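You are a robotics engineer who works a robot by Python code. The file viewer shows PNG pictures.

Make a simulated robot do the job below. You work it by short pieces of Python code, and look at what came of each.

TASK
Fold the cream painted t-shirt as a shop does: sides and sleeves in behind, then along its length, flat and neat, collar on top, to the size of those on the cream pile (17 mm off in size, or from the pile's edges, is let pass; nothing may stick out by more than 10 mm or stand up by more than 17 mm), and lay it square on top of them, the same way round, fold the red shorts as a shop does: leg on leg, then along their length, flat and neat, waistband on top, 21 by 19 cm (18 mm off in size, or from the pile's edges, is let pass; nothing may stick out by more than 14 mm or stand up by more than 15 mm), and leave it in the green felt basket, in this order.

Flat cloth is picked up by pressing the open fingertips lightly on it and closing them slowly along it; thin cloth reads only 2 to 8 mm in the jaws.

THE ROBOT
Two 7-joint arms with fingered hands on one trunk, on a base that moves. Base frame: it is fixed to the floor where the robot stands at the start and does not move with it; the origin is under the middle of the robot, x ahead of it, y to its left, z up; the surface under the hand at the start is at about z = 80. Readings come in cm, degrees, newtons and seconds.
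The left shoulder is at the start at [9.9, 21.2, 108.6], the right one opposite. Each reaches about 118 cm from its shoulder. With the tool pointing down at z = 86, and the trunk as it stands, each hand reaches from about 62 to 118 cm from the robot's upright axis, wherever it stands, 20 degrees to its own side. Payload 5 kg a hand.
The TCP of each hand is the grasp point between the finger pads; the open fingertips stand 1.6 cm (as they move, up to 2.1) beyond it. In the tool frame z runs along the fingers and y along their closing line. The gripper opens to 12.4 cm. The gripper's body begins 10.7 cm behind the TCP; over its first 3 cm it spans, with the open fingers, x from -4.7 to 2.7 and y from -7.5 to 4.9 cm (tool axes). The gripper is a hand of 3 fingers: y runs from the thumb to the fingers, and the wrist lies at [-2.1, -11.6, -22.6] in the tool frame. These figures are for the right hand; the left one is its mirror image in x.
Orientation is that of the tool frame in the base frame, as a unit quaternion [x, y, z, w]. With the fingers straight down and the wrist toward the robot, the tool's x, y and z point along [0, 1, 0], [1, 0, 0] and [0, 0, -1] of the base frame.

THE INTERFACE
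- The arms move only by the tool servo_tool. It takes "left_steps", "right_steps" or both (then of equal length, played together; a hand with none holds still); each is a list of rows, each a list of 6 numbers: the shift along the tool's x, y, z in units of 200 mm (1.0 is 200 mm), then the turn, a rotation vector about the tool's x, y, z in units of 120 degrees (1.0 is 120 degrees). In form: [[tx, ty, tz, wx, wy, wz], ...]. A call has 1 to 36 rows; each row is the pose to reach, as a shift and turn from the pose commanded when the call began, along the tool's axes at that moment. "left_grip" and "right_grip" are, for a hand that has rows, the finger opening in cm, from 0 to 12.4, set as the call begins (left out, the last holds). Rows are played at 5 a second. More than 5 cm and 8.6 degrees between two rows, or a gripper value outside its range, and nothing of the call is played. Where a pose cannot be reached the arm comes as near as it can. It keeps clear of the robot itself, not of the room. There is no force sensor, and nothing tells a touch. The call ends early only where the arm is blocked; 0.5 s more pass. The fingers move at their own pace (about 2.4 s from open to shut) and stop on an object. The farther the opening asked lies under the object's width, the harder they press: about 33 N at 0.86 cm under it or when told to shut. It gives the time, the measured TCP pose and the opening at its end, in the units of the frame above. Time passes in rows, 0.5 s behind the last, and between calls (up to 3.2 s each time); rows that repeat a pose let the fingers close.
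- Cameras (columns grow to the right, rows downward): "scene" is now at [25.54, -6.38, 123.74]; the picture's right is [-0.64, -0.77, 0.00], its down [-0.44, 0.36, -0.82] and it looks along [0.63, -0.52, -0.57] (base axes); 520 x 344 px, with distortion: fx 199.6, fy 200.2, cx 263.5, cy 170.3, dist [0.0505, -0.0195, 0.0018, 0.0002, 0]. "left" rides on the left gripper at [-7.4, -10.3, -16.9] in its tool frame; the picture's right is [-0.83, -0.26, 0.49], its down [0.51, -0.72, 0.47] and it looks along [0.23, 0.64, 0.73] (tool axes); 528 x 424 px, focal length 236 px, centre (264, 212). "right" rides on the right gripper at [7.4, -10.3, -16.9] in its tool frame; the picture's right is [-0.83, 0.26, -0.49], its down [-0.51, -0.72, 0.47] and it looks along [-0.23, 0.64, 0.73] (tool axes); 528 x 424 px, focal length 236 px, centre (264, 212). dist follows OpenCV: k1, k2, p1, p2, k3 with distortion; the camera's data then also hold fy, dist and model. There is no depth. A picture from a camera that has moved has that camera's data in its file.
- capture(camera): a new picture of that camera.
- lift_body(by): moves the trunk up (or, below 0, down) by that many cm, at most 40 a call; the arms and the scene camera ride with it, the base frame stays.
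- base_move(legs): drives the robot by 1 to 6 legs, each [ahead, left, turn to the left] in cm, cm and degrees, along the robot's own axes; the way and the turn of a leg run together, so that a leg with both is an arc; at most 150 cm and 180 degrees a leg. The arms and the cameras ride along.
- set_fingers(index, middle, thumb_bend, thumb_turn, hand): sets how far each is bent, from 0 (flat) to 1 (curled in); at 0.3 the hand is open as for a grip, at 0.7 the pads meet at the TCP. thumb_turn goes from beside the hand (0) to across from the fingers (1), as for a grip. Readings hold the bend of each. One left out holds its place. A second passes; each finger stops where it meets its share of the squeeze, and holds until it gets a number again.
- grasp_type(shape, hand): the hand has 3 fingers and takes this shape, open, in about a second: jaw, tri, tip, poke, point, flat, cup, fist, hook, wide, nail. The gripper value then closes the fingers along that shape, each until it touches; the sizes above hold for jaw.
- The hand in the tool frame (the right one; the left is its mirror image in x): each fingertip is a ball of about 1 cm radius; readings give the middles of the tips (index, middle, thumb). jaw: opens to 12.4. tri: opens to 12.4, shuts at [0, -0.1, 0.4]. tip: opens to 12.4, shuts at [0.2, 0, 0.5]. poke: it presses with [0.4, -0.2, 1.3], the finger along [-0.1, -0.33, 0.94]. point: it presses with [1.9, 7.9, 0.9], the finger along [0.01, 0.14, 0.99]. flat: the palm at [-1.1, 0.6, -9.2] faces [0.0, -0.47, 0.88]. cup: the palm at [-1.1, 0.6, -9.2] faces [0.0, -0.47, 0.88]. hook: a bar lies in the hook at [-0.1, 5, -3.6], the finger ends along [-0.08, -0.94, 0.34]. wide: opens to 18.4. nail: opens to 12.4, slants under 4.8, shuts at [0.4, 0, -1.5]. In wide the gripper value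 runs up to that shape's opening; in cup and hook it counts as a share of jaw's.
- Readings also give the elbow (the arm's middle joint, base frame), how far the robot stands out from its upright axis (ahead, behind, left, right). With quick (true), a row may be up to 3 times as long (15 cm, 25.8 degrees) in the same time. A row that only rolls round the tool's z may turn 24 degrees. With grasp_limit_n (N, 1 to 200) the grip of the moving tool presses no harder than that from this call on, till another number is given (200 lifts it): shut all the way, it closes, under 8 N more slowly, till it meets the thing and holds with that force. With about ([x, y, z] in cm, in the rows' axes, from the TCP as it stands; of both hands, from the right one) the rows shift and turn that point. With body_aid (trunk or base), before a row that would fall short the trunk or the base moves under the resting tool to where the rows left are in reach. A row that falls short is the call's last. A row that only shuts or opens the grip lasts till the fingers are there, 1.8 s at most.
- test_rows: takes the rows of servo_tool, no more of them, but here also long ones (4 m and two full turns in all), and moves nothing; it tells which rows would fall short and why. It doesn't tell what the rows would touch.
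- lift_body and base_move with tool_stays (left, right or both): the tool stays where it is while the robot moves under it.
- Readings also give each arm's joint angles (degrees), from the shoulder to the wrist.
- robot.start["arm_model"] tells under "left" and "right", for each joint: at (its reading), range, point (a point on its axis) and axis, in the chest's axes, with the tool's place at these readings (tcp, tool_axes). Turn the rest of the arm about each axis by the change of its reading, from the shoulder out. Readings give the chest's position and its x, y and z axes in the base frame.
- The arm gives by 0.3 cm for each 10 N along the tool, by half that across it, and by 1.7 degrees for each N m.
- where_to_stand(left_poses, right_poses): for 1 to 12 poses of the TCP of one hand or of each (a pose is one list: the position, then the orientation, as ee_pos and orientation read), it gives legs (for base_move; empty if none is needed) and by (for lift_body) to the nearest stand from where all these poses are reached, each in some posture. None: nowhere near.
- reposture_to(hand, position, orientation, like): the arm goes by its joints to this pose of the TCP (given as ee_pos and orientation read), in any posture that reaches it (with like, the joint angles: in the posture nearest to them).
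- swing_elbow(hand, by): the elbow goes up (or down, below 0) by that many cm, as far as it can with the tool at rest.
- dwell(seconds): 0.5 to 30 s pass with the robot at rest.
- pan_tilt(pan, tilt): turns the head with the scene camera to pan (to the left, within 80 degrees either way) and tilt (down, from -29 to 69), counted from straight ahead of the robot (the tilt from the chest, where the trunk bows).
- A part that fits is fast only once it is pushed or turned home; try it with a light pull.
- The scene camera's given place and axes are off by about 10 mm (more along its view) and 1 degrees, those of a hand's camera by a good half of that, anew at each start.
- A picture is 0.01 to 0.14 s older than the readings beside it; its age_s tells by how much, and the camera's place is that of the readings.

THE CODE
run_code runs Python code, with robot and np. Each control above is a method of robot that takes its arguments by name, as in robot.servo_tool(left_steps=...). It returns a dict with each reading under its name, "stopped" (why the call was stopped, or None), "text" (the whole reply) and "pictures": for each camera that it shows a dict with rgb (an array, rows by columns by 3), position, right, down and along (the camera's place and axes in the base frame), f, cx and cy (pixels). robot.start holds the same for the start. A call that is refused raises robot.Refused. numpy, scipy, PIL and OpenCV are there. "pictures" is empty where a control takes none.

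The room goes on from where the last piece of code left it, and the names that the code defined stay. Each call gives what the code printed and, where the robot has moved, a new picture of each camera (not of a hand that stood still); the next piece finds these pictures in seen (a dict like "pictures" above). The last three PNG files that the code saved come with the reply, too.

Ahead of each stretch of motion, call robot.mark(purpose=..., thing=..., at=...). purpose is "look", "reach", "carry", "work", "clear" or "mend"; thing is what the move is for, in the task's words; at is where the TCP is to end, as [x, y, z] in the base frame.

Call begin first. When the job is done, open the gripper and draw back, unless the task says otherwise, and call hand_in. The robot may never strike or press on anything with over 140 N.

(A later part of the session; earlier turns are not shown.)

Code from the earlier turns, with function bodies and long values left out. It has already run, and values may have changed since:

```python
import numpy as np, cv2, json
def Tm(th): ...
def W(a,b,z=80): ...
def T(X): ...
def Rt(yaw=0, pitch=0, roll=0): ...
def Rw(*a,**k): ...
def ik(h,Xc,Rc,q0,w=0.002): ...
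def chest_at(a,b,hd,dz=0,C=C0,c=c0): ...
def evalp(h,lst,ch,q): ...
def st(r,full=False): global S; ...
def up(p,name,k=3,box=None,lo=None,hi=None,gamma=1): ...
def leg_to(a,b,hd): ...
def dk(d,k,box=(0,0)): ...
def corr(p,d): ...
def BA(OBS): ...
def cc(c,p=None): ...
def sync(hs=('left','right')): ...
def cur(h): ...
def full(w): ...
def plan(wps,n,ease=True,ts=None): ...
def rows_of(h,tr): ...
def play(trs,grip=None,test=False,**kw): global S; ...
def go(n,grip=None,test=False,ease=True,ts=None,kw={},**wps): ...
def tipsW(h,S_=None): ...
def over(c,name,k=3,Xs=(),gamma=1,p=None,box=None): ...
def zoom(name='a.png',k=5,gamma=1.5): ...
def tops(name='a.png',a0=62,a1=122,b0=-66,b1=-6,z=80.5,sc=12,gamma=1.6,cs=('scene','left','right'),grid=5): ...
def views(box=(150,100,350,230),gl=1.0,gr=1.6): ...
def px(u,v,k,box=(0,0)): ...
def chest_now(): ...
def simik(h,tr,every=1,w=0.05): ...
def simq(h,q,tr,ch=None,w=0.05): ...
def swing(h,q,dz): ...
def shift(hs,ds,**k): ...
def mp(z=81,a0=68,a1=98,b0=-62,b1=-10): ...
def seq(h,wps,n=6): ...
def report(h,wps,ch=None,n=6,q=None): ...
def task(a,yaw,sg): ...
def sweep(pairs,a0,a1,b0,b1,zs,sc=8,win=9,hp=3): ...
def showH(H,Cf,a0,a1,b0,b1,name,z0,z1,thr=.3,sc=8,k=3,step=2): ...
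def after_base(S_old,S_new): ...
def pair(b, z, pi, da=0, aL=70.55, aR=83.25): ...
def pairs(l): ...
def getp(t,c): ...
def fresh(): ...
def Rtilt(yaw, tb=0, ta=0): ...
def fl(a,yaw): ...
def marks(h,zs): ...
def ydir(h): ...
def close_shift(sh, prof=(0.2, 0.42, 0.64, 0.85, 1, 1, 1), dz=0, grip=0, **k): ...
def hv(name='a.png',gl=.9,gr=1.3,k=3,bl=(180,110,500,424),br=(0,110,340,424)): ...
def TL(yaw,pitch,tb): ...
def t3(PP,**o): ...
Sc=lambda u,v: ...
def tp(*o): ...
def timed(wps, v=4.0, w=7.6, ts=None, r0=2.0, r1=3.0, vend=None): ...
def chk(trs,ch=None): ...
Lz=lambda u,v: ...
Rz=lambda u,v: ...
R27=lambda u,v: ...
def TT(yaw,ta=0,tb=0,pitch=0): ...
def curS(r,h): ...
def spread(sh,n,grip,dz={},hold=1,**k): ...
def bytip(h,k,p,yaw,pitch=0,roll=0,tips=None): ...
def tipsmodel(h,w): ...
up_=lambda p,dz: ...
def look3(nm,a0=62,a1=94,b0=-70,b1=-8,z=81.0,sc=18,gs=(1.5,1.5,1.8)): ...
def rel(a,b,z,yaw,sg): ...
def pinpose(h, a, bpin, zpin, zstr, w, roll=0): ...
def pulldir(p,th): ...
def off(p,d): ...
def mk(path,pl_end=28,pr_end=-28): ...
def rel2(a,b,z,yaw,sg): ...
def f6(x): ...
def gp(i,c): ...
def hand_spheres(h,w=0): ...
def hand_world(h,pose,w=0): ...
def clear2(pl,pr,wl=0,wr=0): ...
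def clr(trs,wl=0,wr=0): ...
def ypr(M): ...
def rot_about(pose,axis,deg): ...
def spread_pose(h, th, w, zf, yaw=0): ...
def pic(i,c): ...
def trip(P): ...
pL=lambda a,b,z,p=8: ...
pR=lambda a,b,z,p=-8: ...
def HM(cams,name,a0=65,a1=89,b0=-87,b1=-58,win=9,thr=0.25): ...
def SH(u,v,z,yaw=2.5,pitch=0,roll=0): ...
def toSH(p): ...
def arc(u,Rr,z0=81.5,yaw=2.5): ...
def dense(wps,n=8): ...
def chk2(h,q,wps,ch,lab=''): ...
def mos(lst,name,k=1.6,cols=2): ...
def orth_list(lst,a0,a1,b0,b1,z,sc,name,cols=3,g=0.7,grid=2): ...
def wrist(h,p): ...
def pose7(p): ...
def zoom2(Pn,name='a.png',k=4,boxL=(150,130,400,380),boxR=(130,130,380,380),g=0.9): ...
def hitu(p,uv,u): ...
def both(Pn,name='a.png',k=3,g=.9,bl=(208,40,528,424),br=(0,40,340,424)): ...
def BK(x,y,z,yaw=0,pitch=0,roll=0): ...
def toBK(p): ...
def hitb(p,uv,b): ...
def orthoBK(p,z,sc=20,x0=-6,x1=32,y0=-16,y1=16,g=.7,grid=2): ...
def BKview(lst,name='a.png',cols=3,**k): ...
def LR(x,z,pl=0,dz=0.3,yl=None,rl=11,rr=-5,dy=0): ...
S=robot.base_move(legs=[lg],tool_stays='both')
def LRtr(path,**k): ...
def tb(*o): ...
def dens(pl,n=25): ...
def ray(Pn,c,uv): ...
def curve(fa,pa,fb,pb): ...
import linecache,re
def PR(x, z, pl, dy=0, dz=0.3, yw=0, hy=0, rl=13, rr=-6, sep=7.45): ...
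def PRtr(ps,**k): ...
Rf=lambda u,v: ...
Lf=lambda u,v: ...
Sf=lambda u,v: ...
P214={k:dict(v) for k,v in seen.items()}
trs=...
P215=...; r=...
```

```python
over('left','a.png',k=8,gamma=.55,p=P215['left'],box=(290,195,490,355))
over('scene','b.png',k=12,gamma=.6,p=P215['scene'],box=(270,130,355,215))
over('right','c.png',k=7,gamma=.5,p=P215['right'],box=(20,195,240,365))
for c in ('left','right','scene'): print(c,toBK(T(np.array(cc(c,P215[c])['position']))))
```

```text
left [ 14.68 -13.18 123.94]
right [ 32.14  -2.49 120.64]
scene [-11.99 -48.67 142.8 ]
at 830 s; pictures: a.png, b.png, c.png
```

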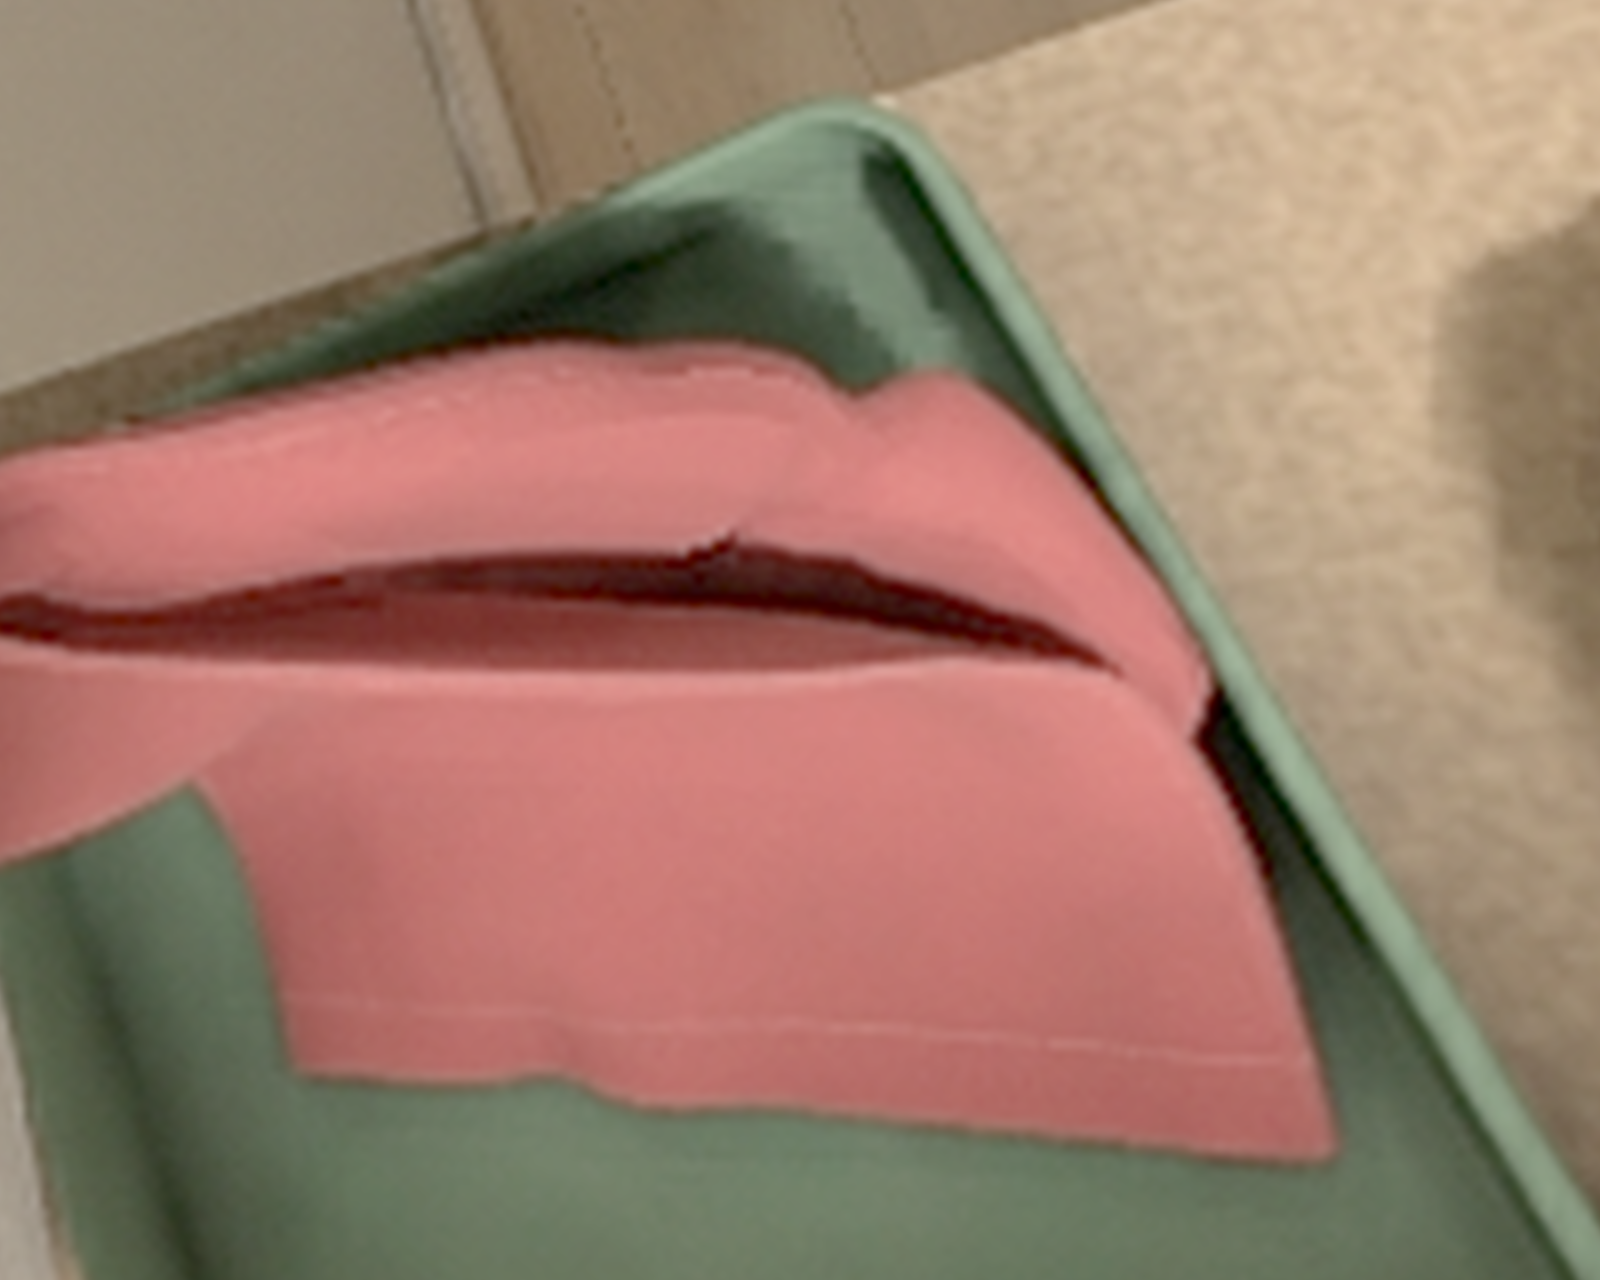

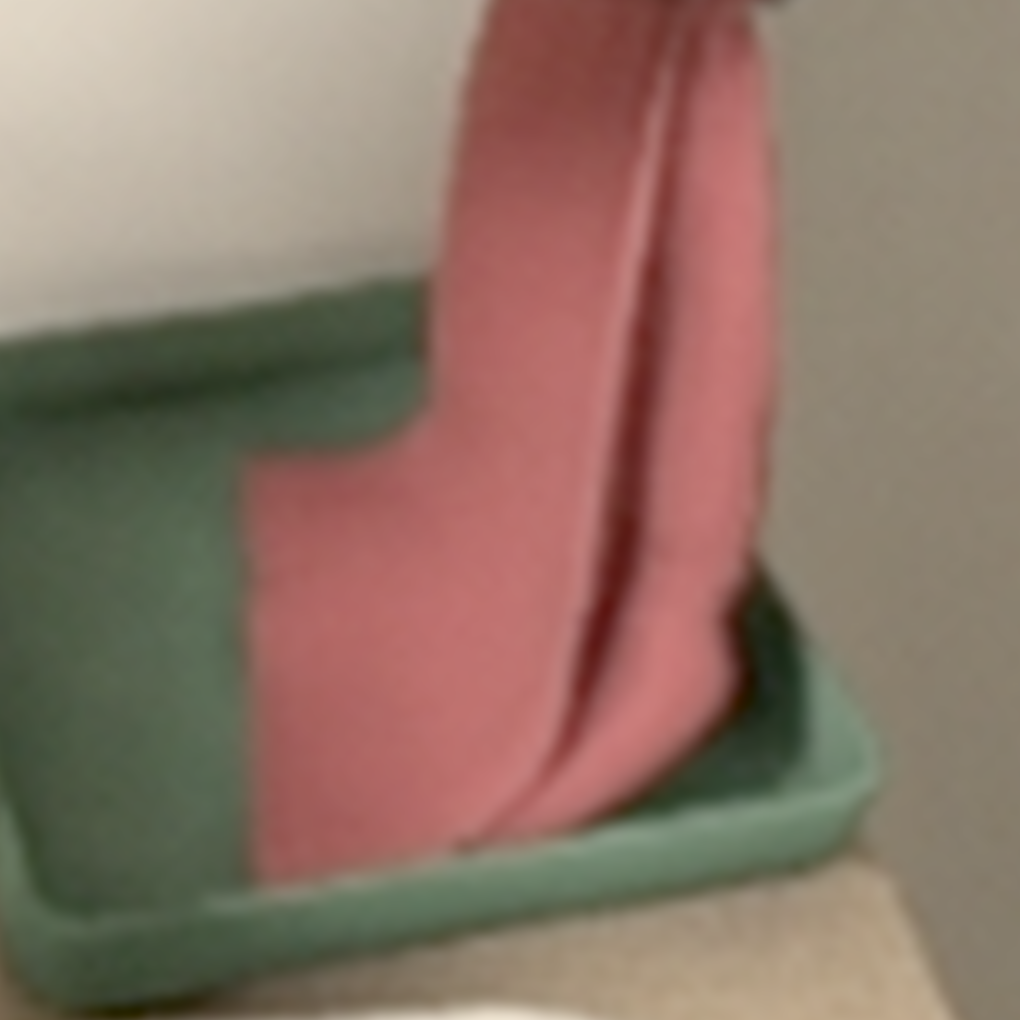

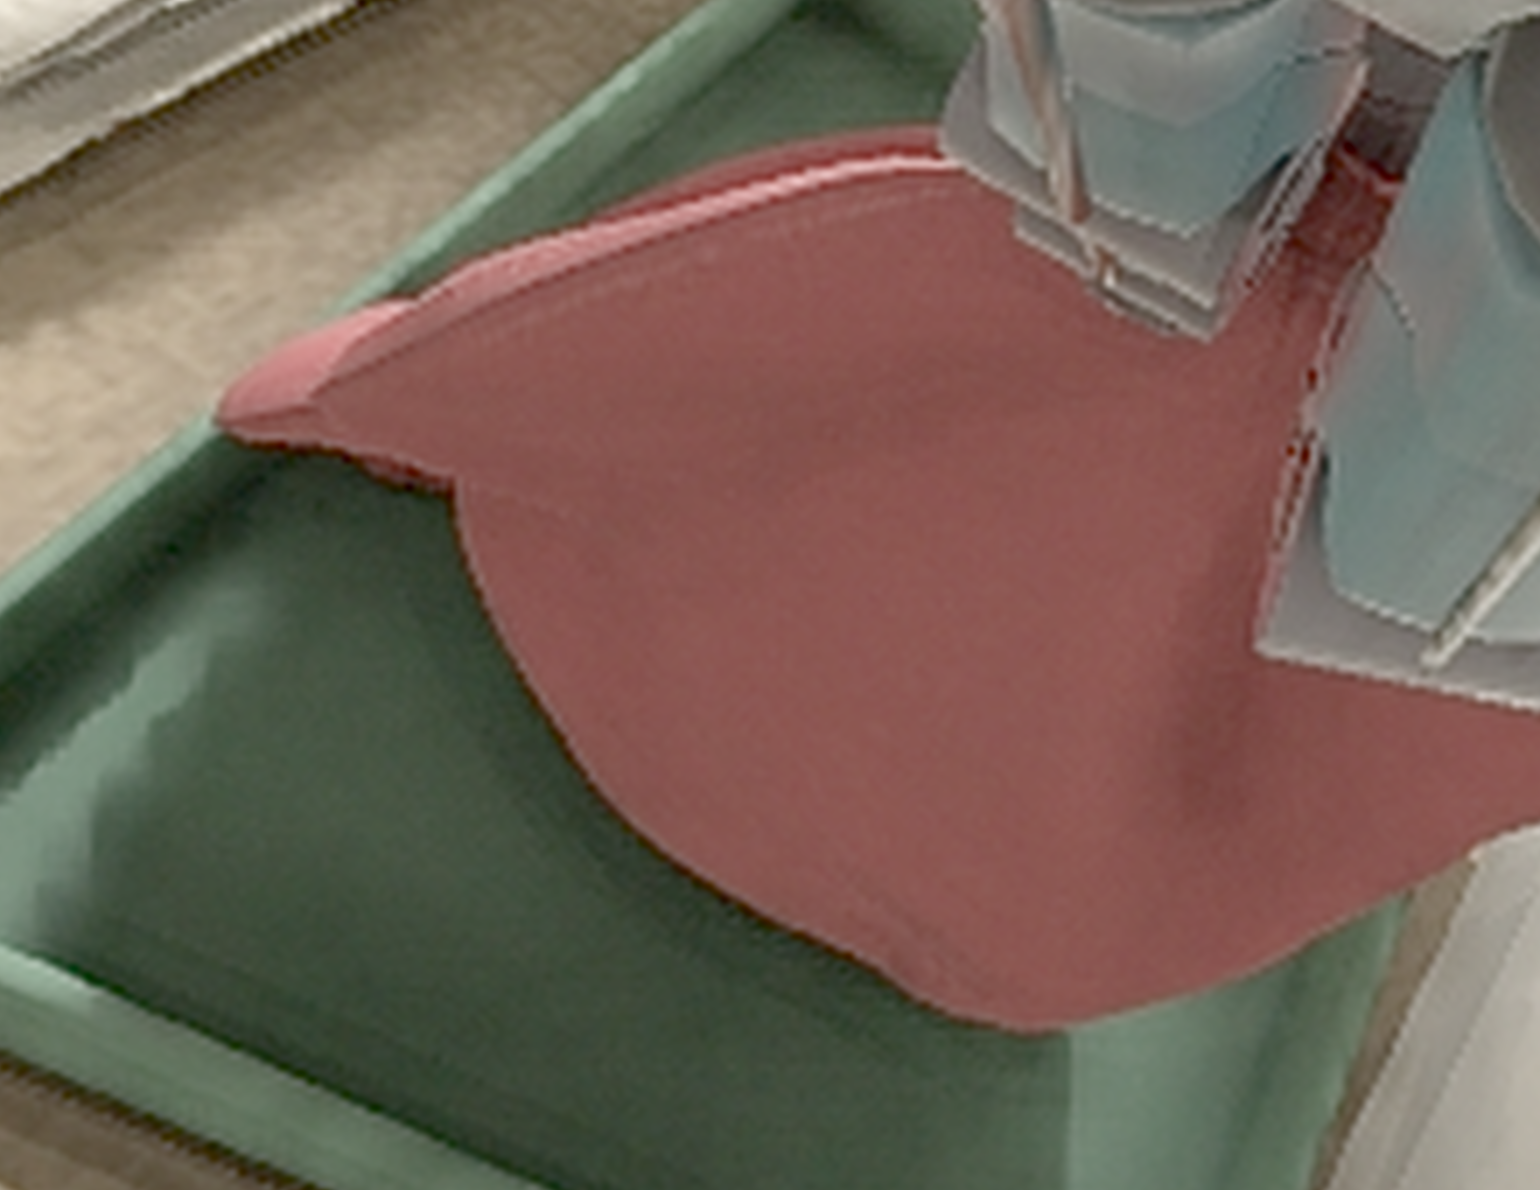

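```python
srcs={k:''.join(v[2]) for k,v in linecache.cache.items() if re.fullmatch(r'code\d+',k) and len(v)>2}
ks=sorted(srcs,key=lambda k:int(k[4:]))
for k in ks:
    if 415<=int(k[4:])<=426 and 'LRtr(' in srcs[k]: print(k,'\n',srcs[k][:900],'\n---')
```

```text
code422 
 def LRtr(path,**k):
    ps=[LR(*p[:3],**(p[3] if len(p)>3 else {})) for p in path]
    return timed({'left':[p[0] for p in ps],'right':[p[1] for p in ps]},**k)
o=dict(rl=13,rr=-6)
trs=LRtr([(-8.6,115.6,-1,o),(-5.5,113.6,-3,o),(0,111.5,-6,o),(7,108.3,-10,o),(15,104.3,-14,o)],v=2.2); chk(trs); clr(trs)
r=play(trs,test=True); assert 'every row is in reach' in r['text']
play(trs); fresh(); P208={k:dict(v) for k,v in seen.items()}
both(P208,g=.7,bl=(208,40,528,424),br=(0,40,340,424))
over('scene','b.png',k=8,gamma=.8,p=P208['scene'],box=(210,90,370,240)) 
---
at 830 s; pictures: none, as the robot has not moved
```

```python
k_=dict(dz=1.3,yw=12,hy=8)
trs=PRtr([PR(14,111.5,-8,dy=0,dz=1.3,yw=16,hy=10),PR(7,115.8,-5,dy=0.5,dz=1.3,yw=14,hy=9),PR(-1,116.8,-3,dy=0.8,**k_),PR(-6.5,115.8,-2,dy=0.8,**k_),PR(-7,113.4,-2,dy=0.8,**k_)],v=2.2,w=4,vend=.8)
chk(trs); clr(trs,1,1); r=play(trs,test=True); print(max(wrist('right',p)[0] for p in trs['right']))
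print([toBK(p).tolist() for p in trs['right']])
o=simq('right',S['right_joint angles'],trs['right'],None); print([x[0][4:].round(0).tolist() for x in o][::3])
```

```text
left 19 rows; maxstep 3.0 |q6|min 65.0 err 0.0 marg 28.0 end [112.  39. -78. 107.  86. -65. -11.] elb [ 78. -10. 129.]
right 19 rows; maxstep 2.0 |q6|min 79.0 err 0.0 marg 28.0 end [101.  27. -62.  82. 100. -79. -48.] elb [ 82. -98. 121.]
hand clearance 0.7
every row is in reach
left fingertips at the last pose, as now bent (base frame): [[70.1, -94.4, 114.0], [72.6, -95.0, 114.5], [71.7, -92.9, 114.5]]
right fingertips at the last pose, as now bent (base frame): [[77.2, -94.0, 112.8], [79.9, -95.2, 113.3], [78.0, -95.7, 113.1]]
114.2
[[18.03, 6.15, 106.59], [17.01, 6.26, 107.75], [15.57, 6.41, 109.24], [14.05, 6.55, 110.63], [12.45, 6.7, 111.93], [10.84, 6.84, 113.21], [9.16, 6.97, 114.42], [7.35, 7.1, 115.4], [5.38, 7.23, 115.96], [3.35, 7.34, 116.34], [1.3, 7.42, 116.62], [-0.76, 7.49, 116.78], [-2.85, 7.53, 116.76], [-4.91, 7.53, 116.54], [-6.82, 7.52, 116.07], [-7.6, 7.52, 114.89], [-7.74, 7.52, 113.98], [-7.76, 7.52, 113.53], [-7.76, 7.52, 113.4]]
[[113.0, -87.0, -75.0], [111.0, -87.0, -69.0], [109.0, -86.0, -62.0], [106.0, -85.0, -55.0], [103.0, -83.0, -50.0], [101.0, -80.0, -47.0], [100.0, -79.0, -48.0]]
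at 830 s; pictures: scene
```

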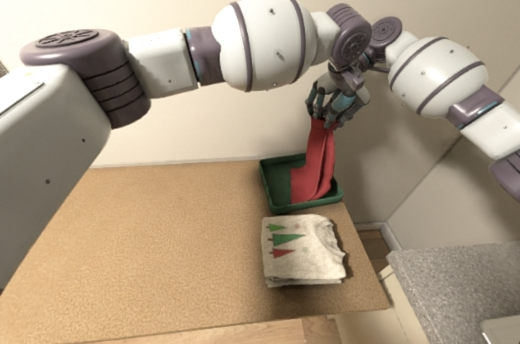

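```python
robot.mark(purpose='mend',thing='red shorts',at=[float(x) for x in W(*trs['left'][-1][:3])])
r=play(trs)
fresh(); P216={k:dict(v) for k,v in seen.items()}
both(P216,name='a.png',g=.7)
over('scene','b.png',k=8,gamma=.7,p=P216['scene'],box=(200,65,350,225))
```

```text
t 834.6 stopped None wall 18s ["left joints allow a turn about the tool's z of", "right joints allow a turn about the tool's z of"]
  left [102.77 -58.11 114.63] err [-0.06  0.11 -0.07] rot [ 0.1 -0.   0.1] w 0.02 tipz [113.86 114.38 114.35] tips [[-1.02, 0.27, 0.55], [1.65, 0.42, 0.62], [0.26, -1.43, 0.4]] elb [ 78.  -9. 129.] q [112.  39. -78. 107.  86. -65. -12.]
  right [109.66 -55.7  113.55] err [-0.11  0.12  0.15] rot [-0.1  0.  -0.1] w 0.0 tipz [112.8  113.31 113.06] tips [[1.37, 0.6, 0.63], [-1.58, 0.09, 0.41], [0.21, -0.88, 0.44]] elb [ 82. -98. 121.] q [101.  27. -62.  82. 101. -79. -48.]
at 835 s; pictures: scene, right, left, a.png, b.png
```

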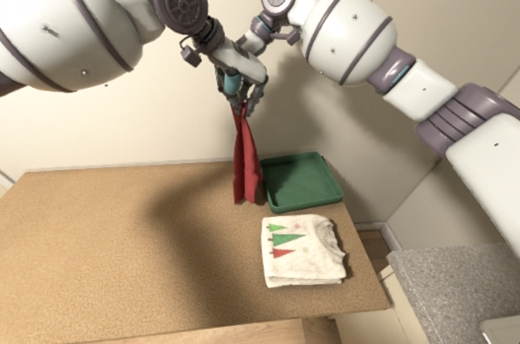

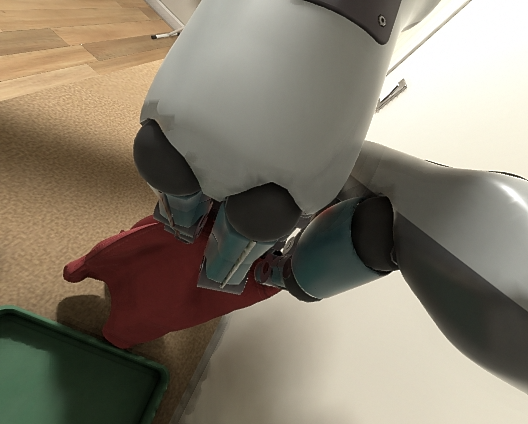

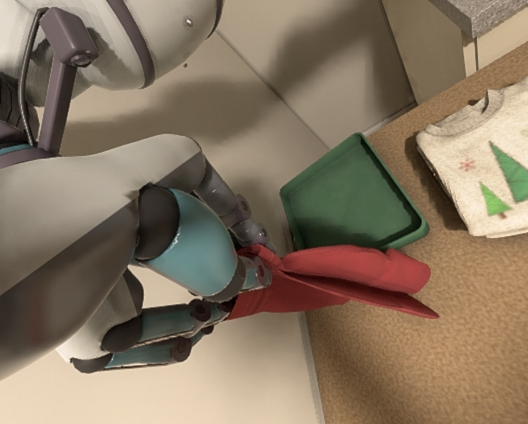

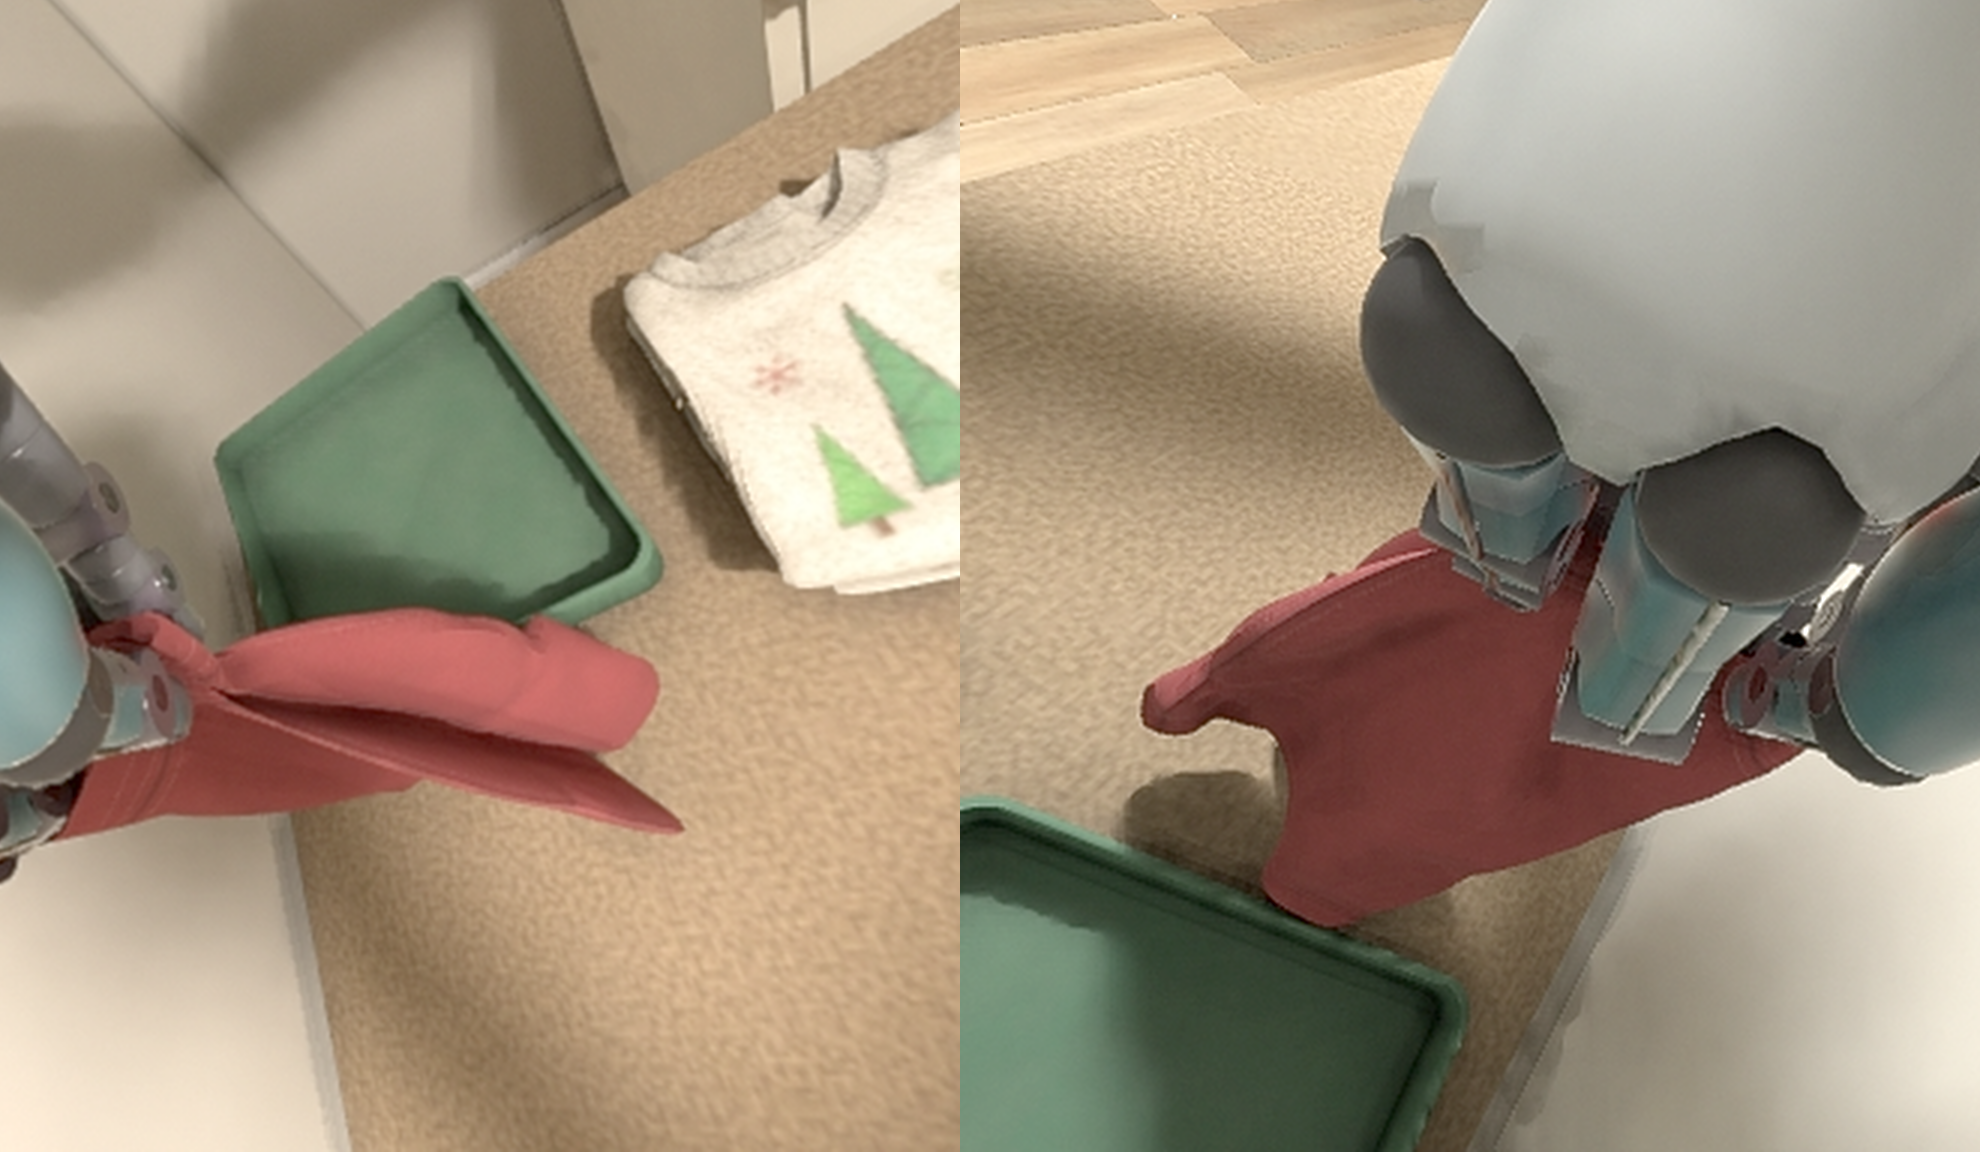

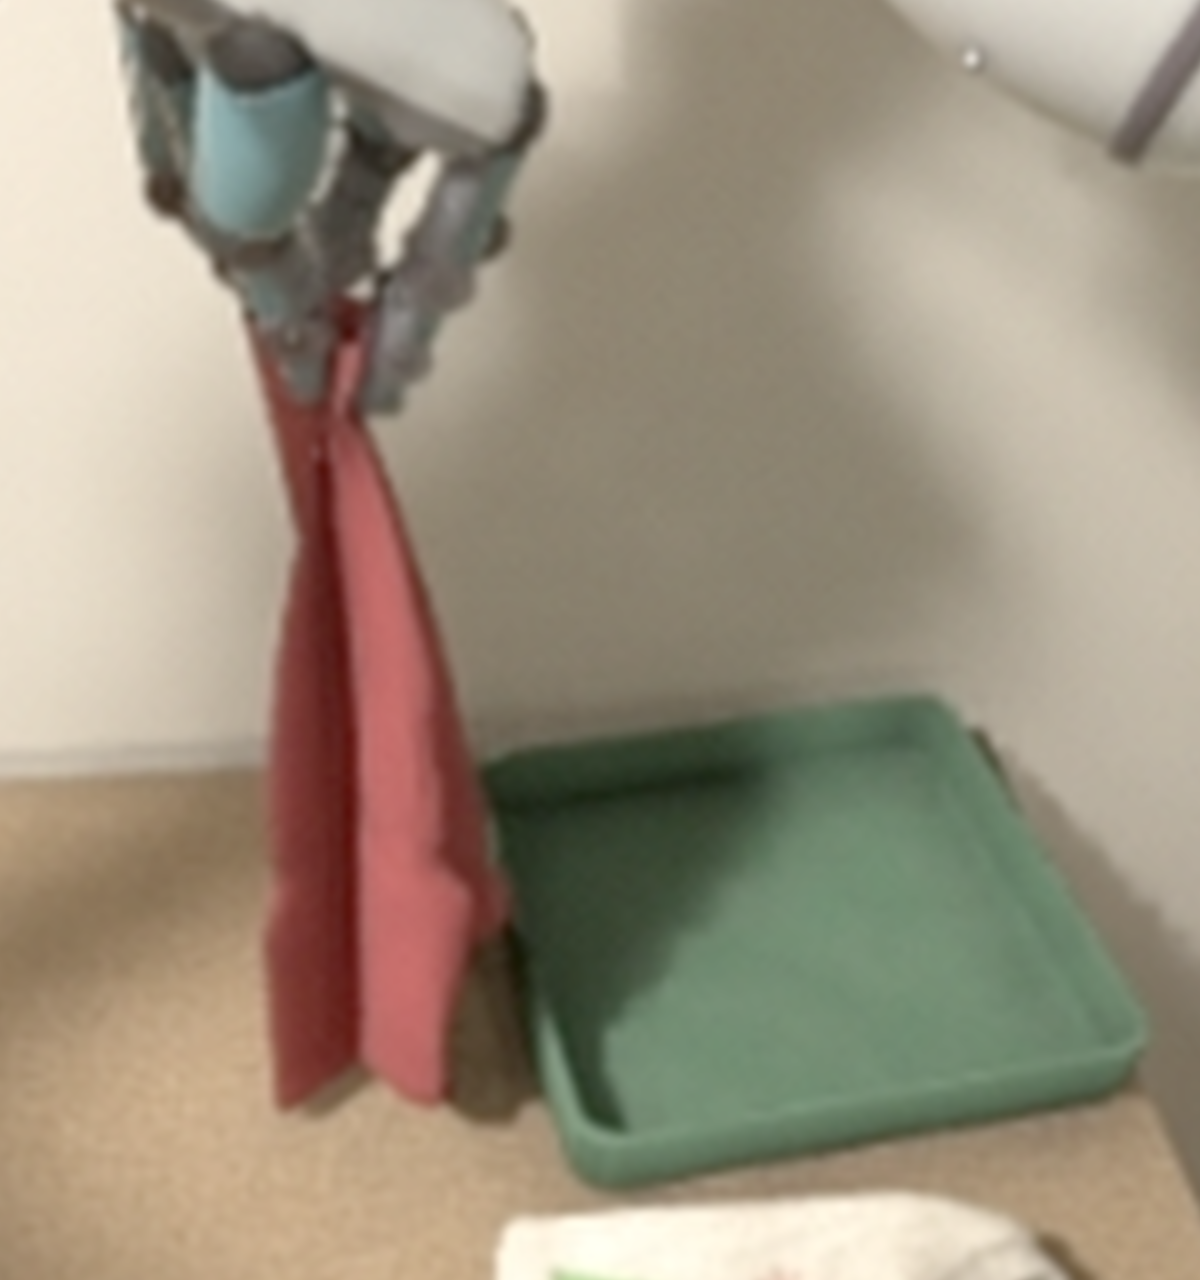

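```python
k_=dict(dy=0.8,dz=1.3,yw=12,hy=7)
trs=PRtr([PR(-6.3,112.0,-3,**k_),PR(0,109.8,-6,**k_),PR(7,106.8,-9,**k_),PR(15,103.2,-12,**k_)],v=2.0,w=4)
chk(trs); clr(trs,1,1); r=play(trs,test=True); print(max(wrist('right',p)[0] for p in trs['right']))
assert 'every row is in reach' in r['text'] and max(wrist('right',p)[0] for p in trs['right'])<115.3
robot.mark(purpose='carry',thing='red shorts',at=[float(x) for x in W(*trs['left'][-1][:3])])
r=play(trs)
fresh(); P217={k:dict(v) for k,v in seen.items()}
both(P217,name='a.png',g=.7)
BKview([(P217,'left',85),(P217,'scene',85)],name='b.png',cols=2,sc=20,x0=-12,x1=32,y0=-18,y1=18)
```

```text
left 15 rows; maxstep 2.0 |q6|min 65.0 err 0.0 marg 32.0 end [111.   9. -87.  84.  77. -67.  -6.] elb [ 86. -33. 127.]
right 15 rows; maxstep 2.0 |q6|min 77.0 err 0.0 marg 35.0 end [ 88.  42. -54.  75. 112. -80. -72.] elb [  73. -109.  115.]
hand clearance 0.7
every row is in reach
left fingertips at the last pose, as now bent (base frame): [[63.9, -115.4, 103.8], [66.4, -116.0, 104.2], [65.4, -114.0, 104.5]]
right fingertips at the last pose, as now bent (base frame): [[71.0, -114.9, 102.8], [73.7, -116.3, 103.2], [71.7, -116.7, 102.8]]
114.1
t 840.5 stopped None wall 15s ["left joints allow a turn about the tool's z of", "right joints allow a turn about the tool's z of"]
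  left [105.58 -79.81 104.47] err [ 0.07  0.24 -0.03] rot [-0.1 -0.2 -0.1] w 0.02 tipz [103.76 104.15 104.44] tips [[-0.89, 0.29, 0.48], [1.65, 0.42, 0.62], [0.26, -1.43, 0.4]] elb [ 86. -32. 127.] q [111.  10. -86.  85.  77. -67.  -6.]
  right [112.36 -77.65 103.35] err [-0.09  0.01  0.15] rot [ 0.1  0.2 -0.2] w 0.0 tipz [102.72 103.13 102.72] tips [[1.37, 0.6, 0.63], [-1.58, 0.09, 0.41], [0.21, -0.88, 0.44]] elb [  73. -109.  115.] q [ 88.  42. -54.  75. 112. -81. -72.]
at 841 s; pictures: scene, right, left, a.png, b.png
```

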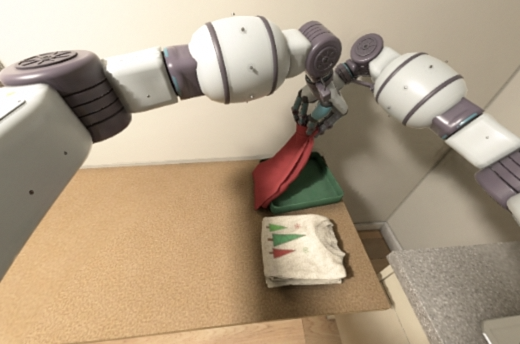

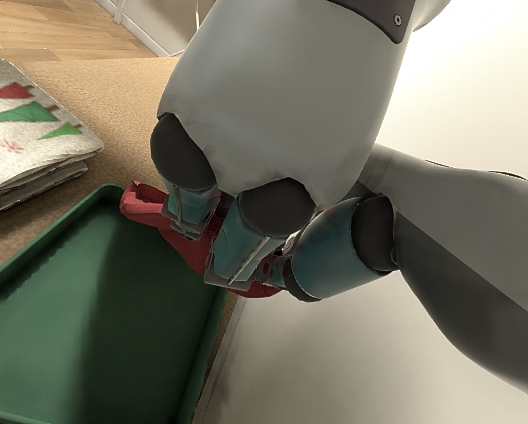

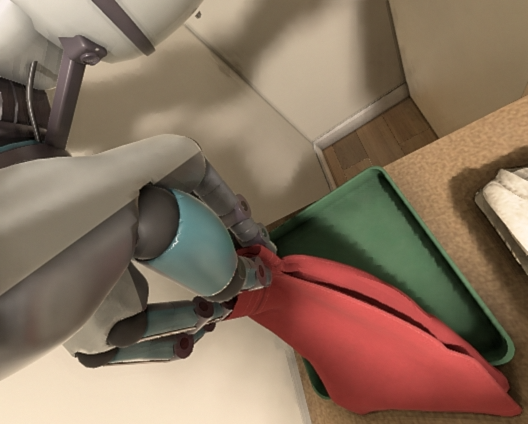

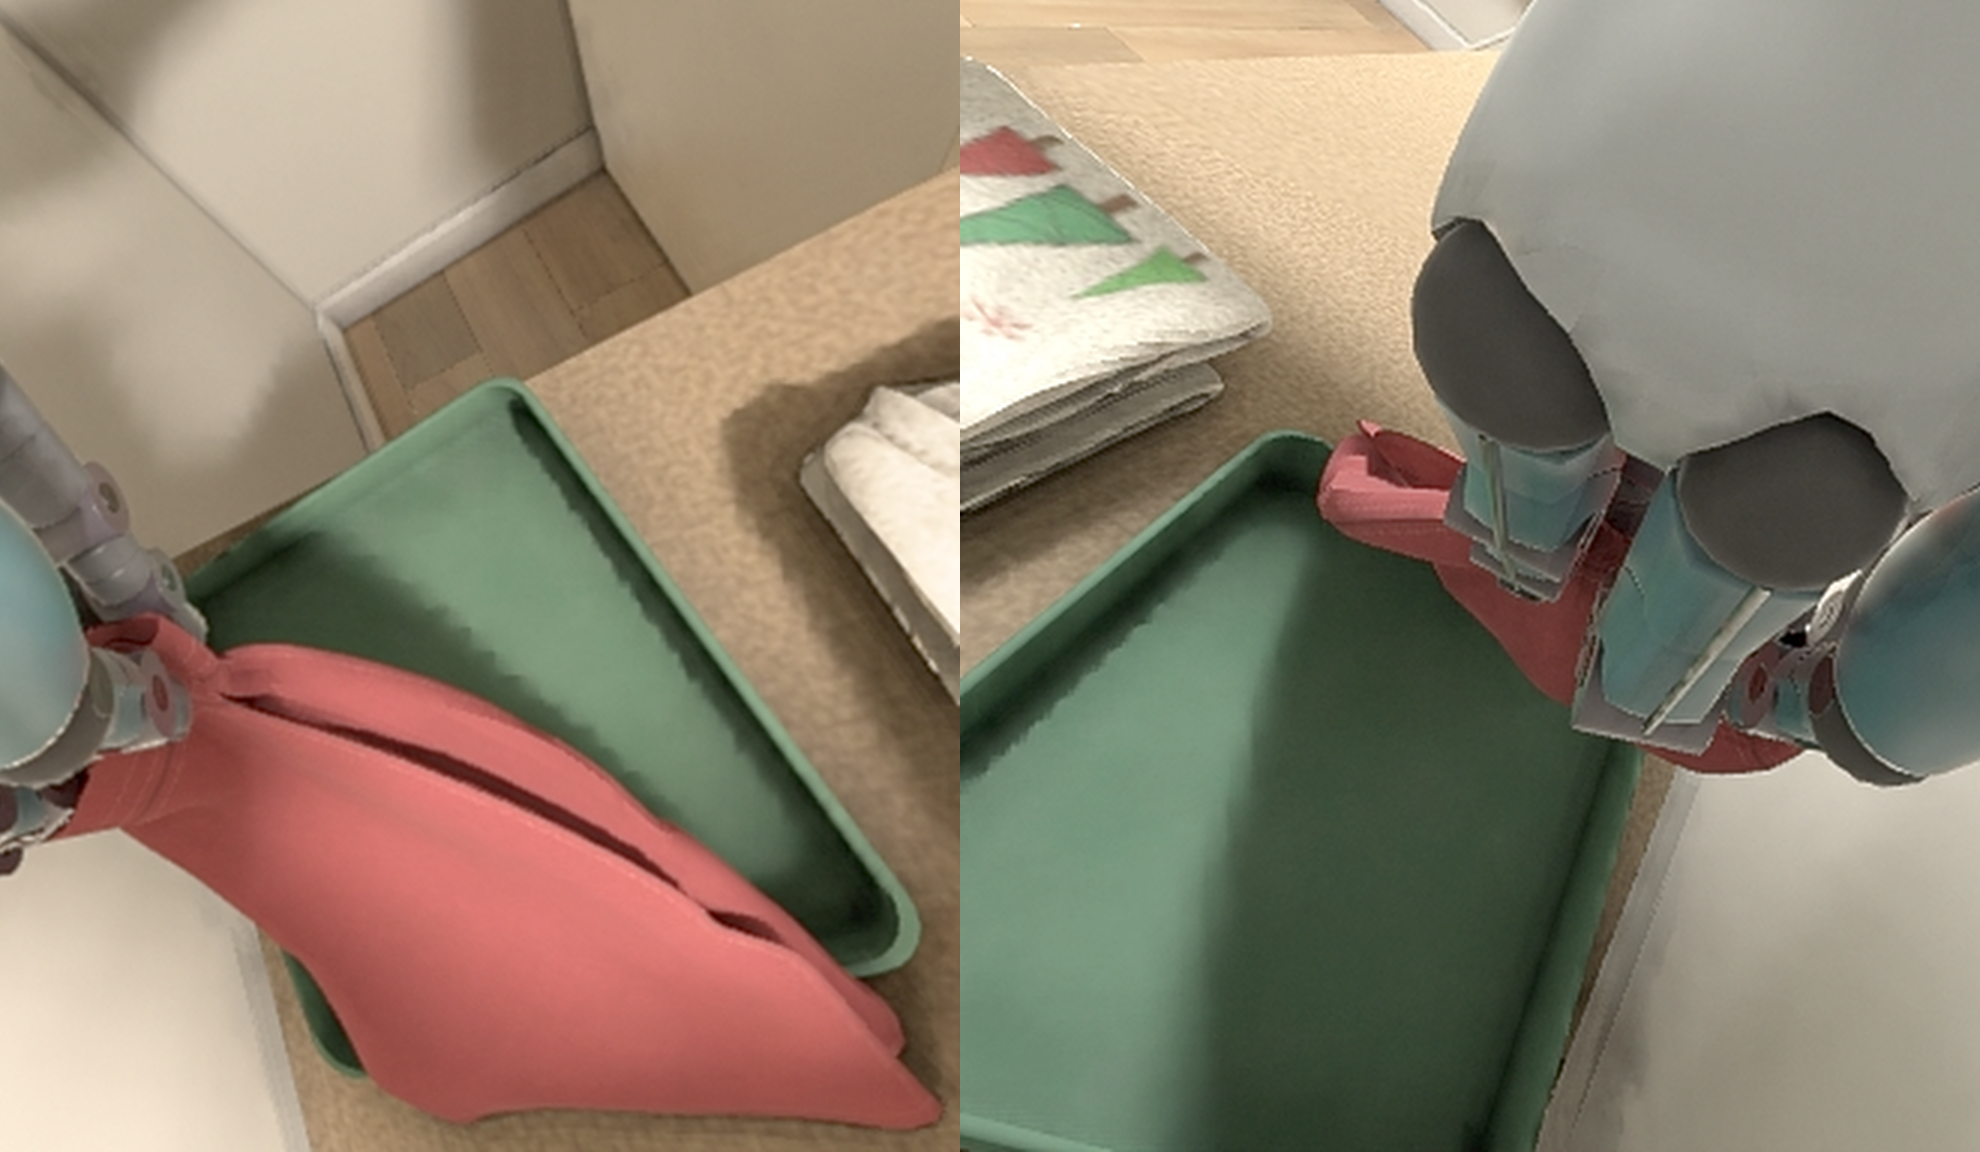

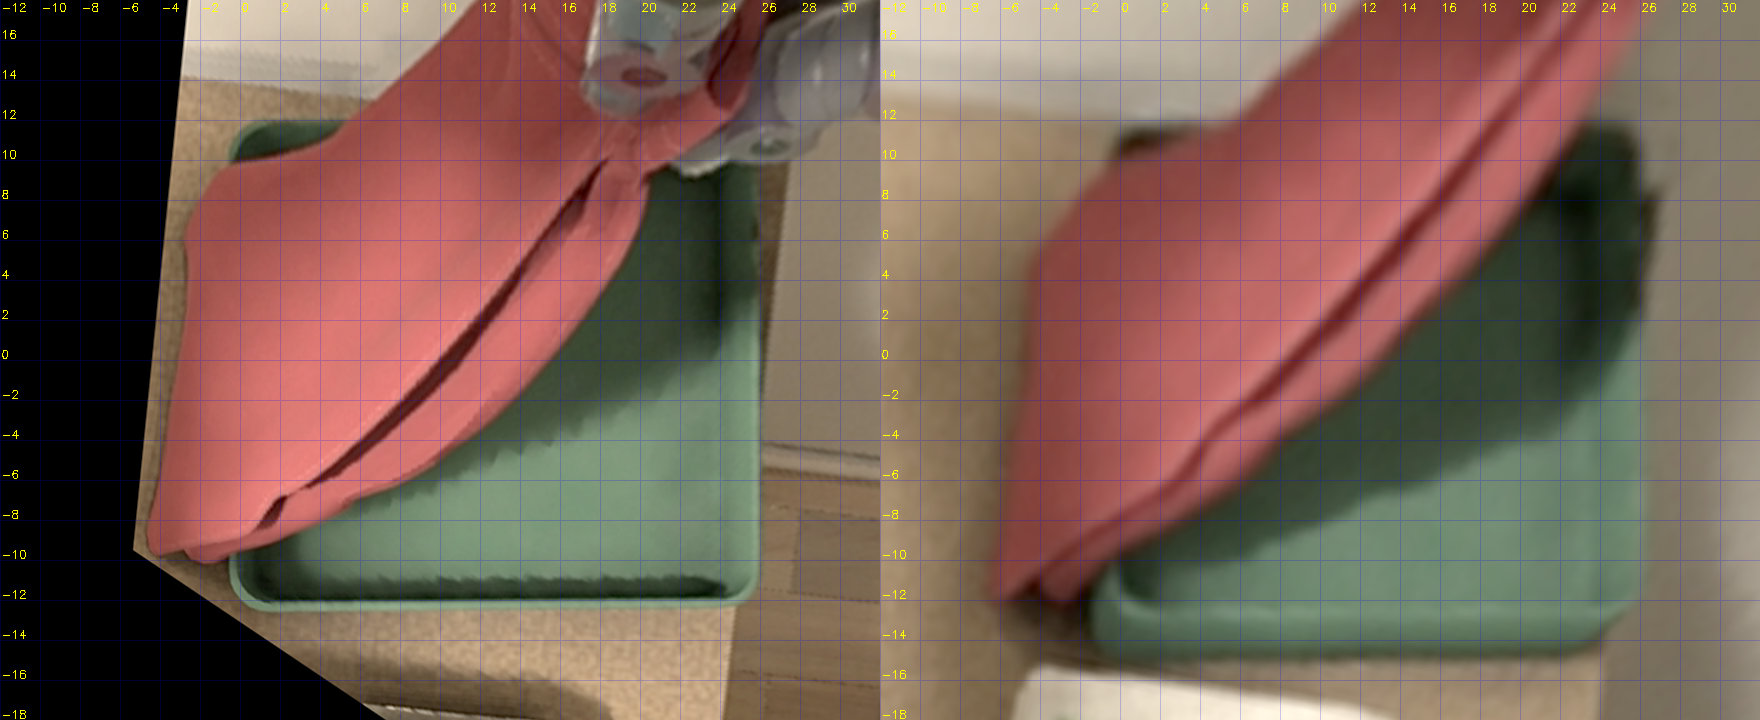

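```python
trs=PRtr([PR(21,101.5,-13,dy=0.3,dz=1.3,yw=12,hy=6),PR(28,100.0,-14,dy=0.1,dz=1.3,yw=12,hy=5)],v=1.6,w=4)
chk(trs); clr(trs,1,1); r=play(trs,test=True); print(max(wrist('right',p)[0] for p in trs['right']))
assert 'every row is in reach' in r['text'] and max(wrist('right',p)[0] for p in trs['right'])<115.3
robot.mark(purpose='carry',thing='red shorts',at=[float(x) for x in W(*trs['left'][-1][:3])])
r=play(trs)
fresh(); P218={k:dict(v) for k,v in seen.items()}
both(P218,name='a.png',g=.7)
BKview([(P218,'left',81.5),(P218,'scene',81.5)],name='b.png',cols=2,sc=20,x0=-8,x1=36,y0=-18,y1=18)
```

```text
left 11 rows; maxstep 3.0 |q6|min 66.0 err 0.0 marg 15.0 end [109.  -8. -88.  64.  78. -66. -11.] elb [ 85. -47. 126.]
right 11 rows; maxstep 2.0 |q6|min 81.0 err 0.0 marg 29.0 end [ 86.  46. -51.  64. 115. -86. -84.] elb [  71. -112.  115.]
hand clearance 0.6
every row is in reach
left fingertips at the last pose, as now bent (base frame): [[59.6, -127.6, 100.6], [62.0, -128.4, 101.1], [61.1, -126.2, 101.4]]
right fingertips at the last pose, as now bent (base frame): [[66.7, -127.1, 99.6], [69.3, -128.6, 100.0], [67.3, -129.0, 99.5]]
114.5
t 843.4 stopped None wall 14s ["left joints allow a turn about the tool's z of", "right joints allow a turn about the tool's z of"]
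  left [106.39 -93.04 101.25] err [-0.01 -0.   -0.05] rot [-0.  -0.1 -0. ] w 0.02 tipz [100.53 100.92 101.27] tips [[-0.89, 0.29, 0.48], [1.65, 0.42, 0.62], [0.26, -1.43, 0.4]] elb [ 85. -47. 126.] q [109.  -8. -88.  64.  78. -66. -11.]
  right [113.22 -90.73 100.3 ] err [-0.12 -0.08  0.3 ] rot [0.1 0.2 0.1] w 0.0 tipz [ 99.7  100.08  99.64] tips [[1.37, 0.6, 0.63], [-1.58, 0.09, 0.41], [0.21, -0.88, 0.44]] elb [  71. -112.  115.] q [ 86.  46. -51.  64. 115. -87. -84.]
at 843 s; pictures: scene, right, left, a.png, b.png
```

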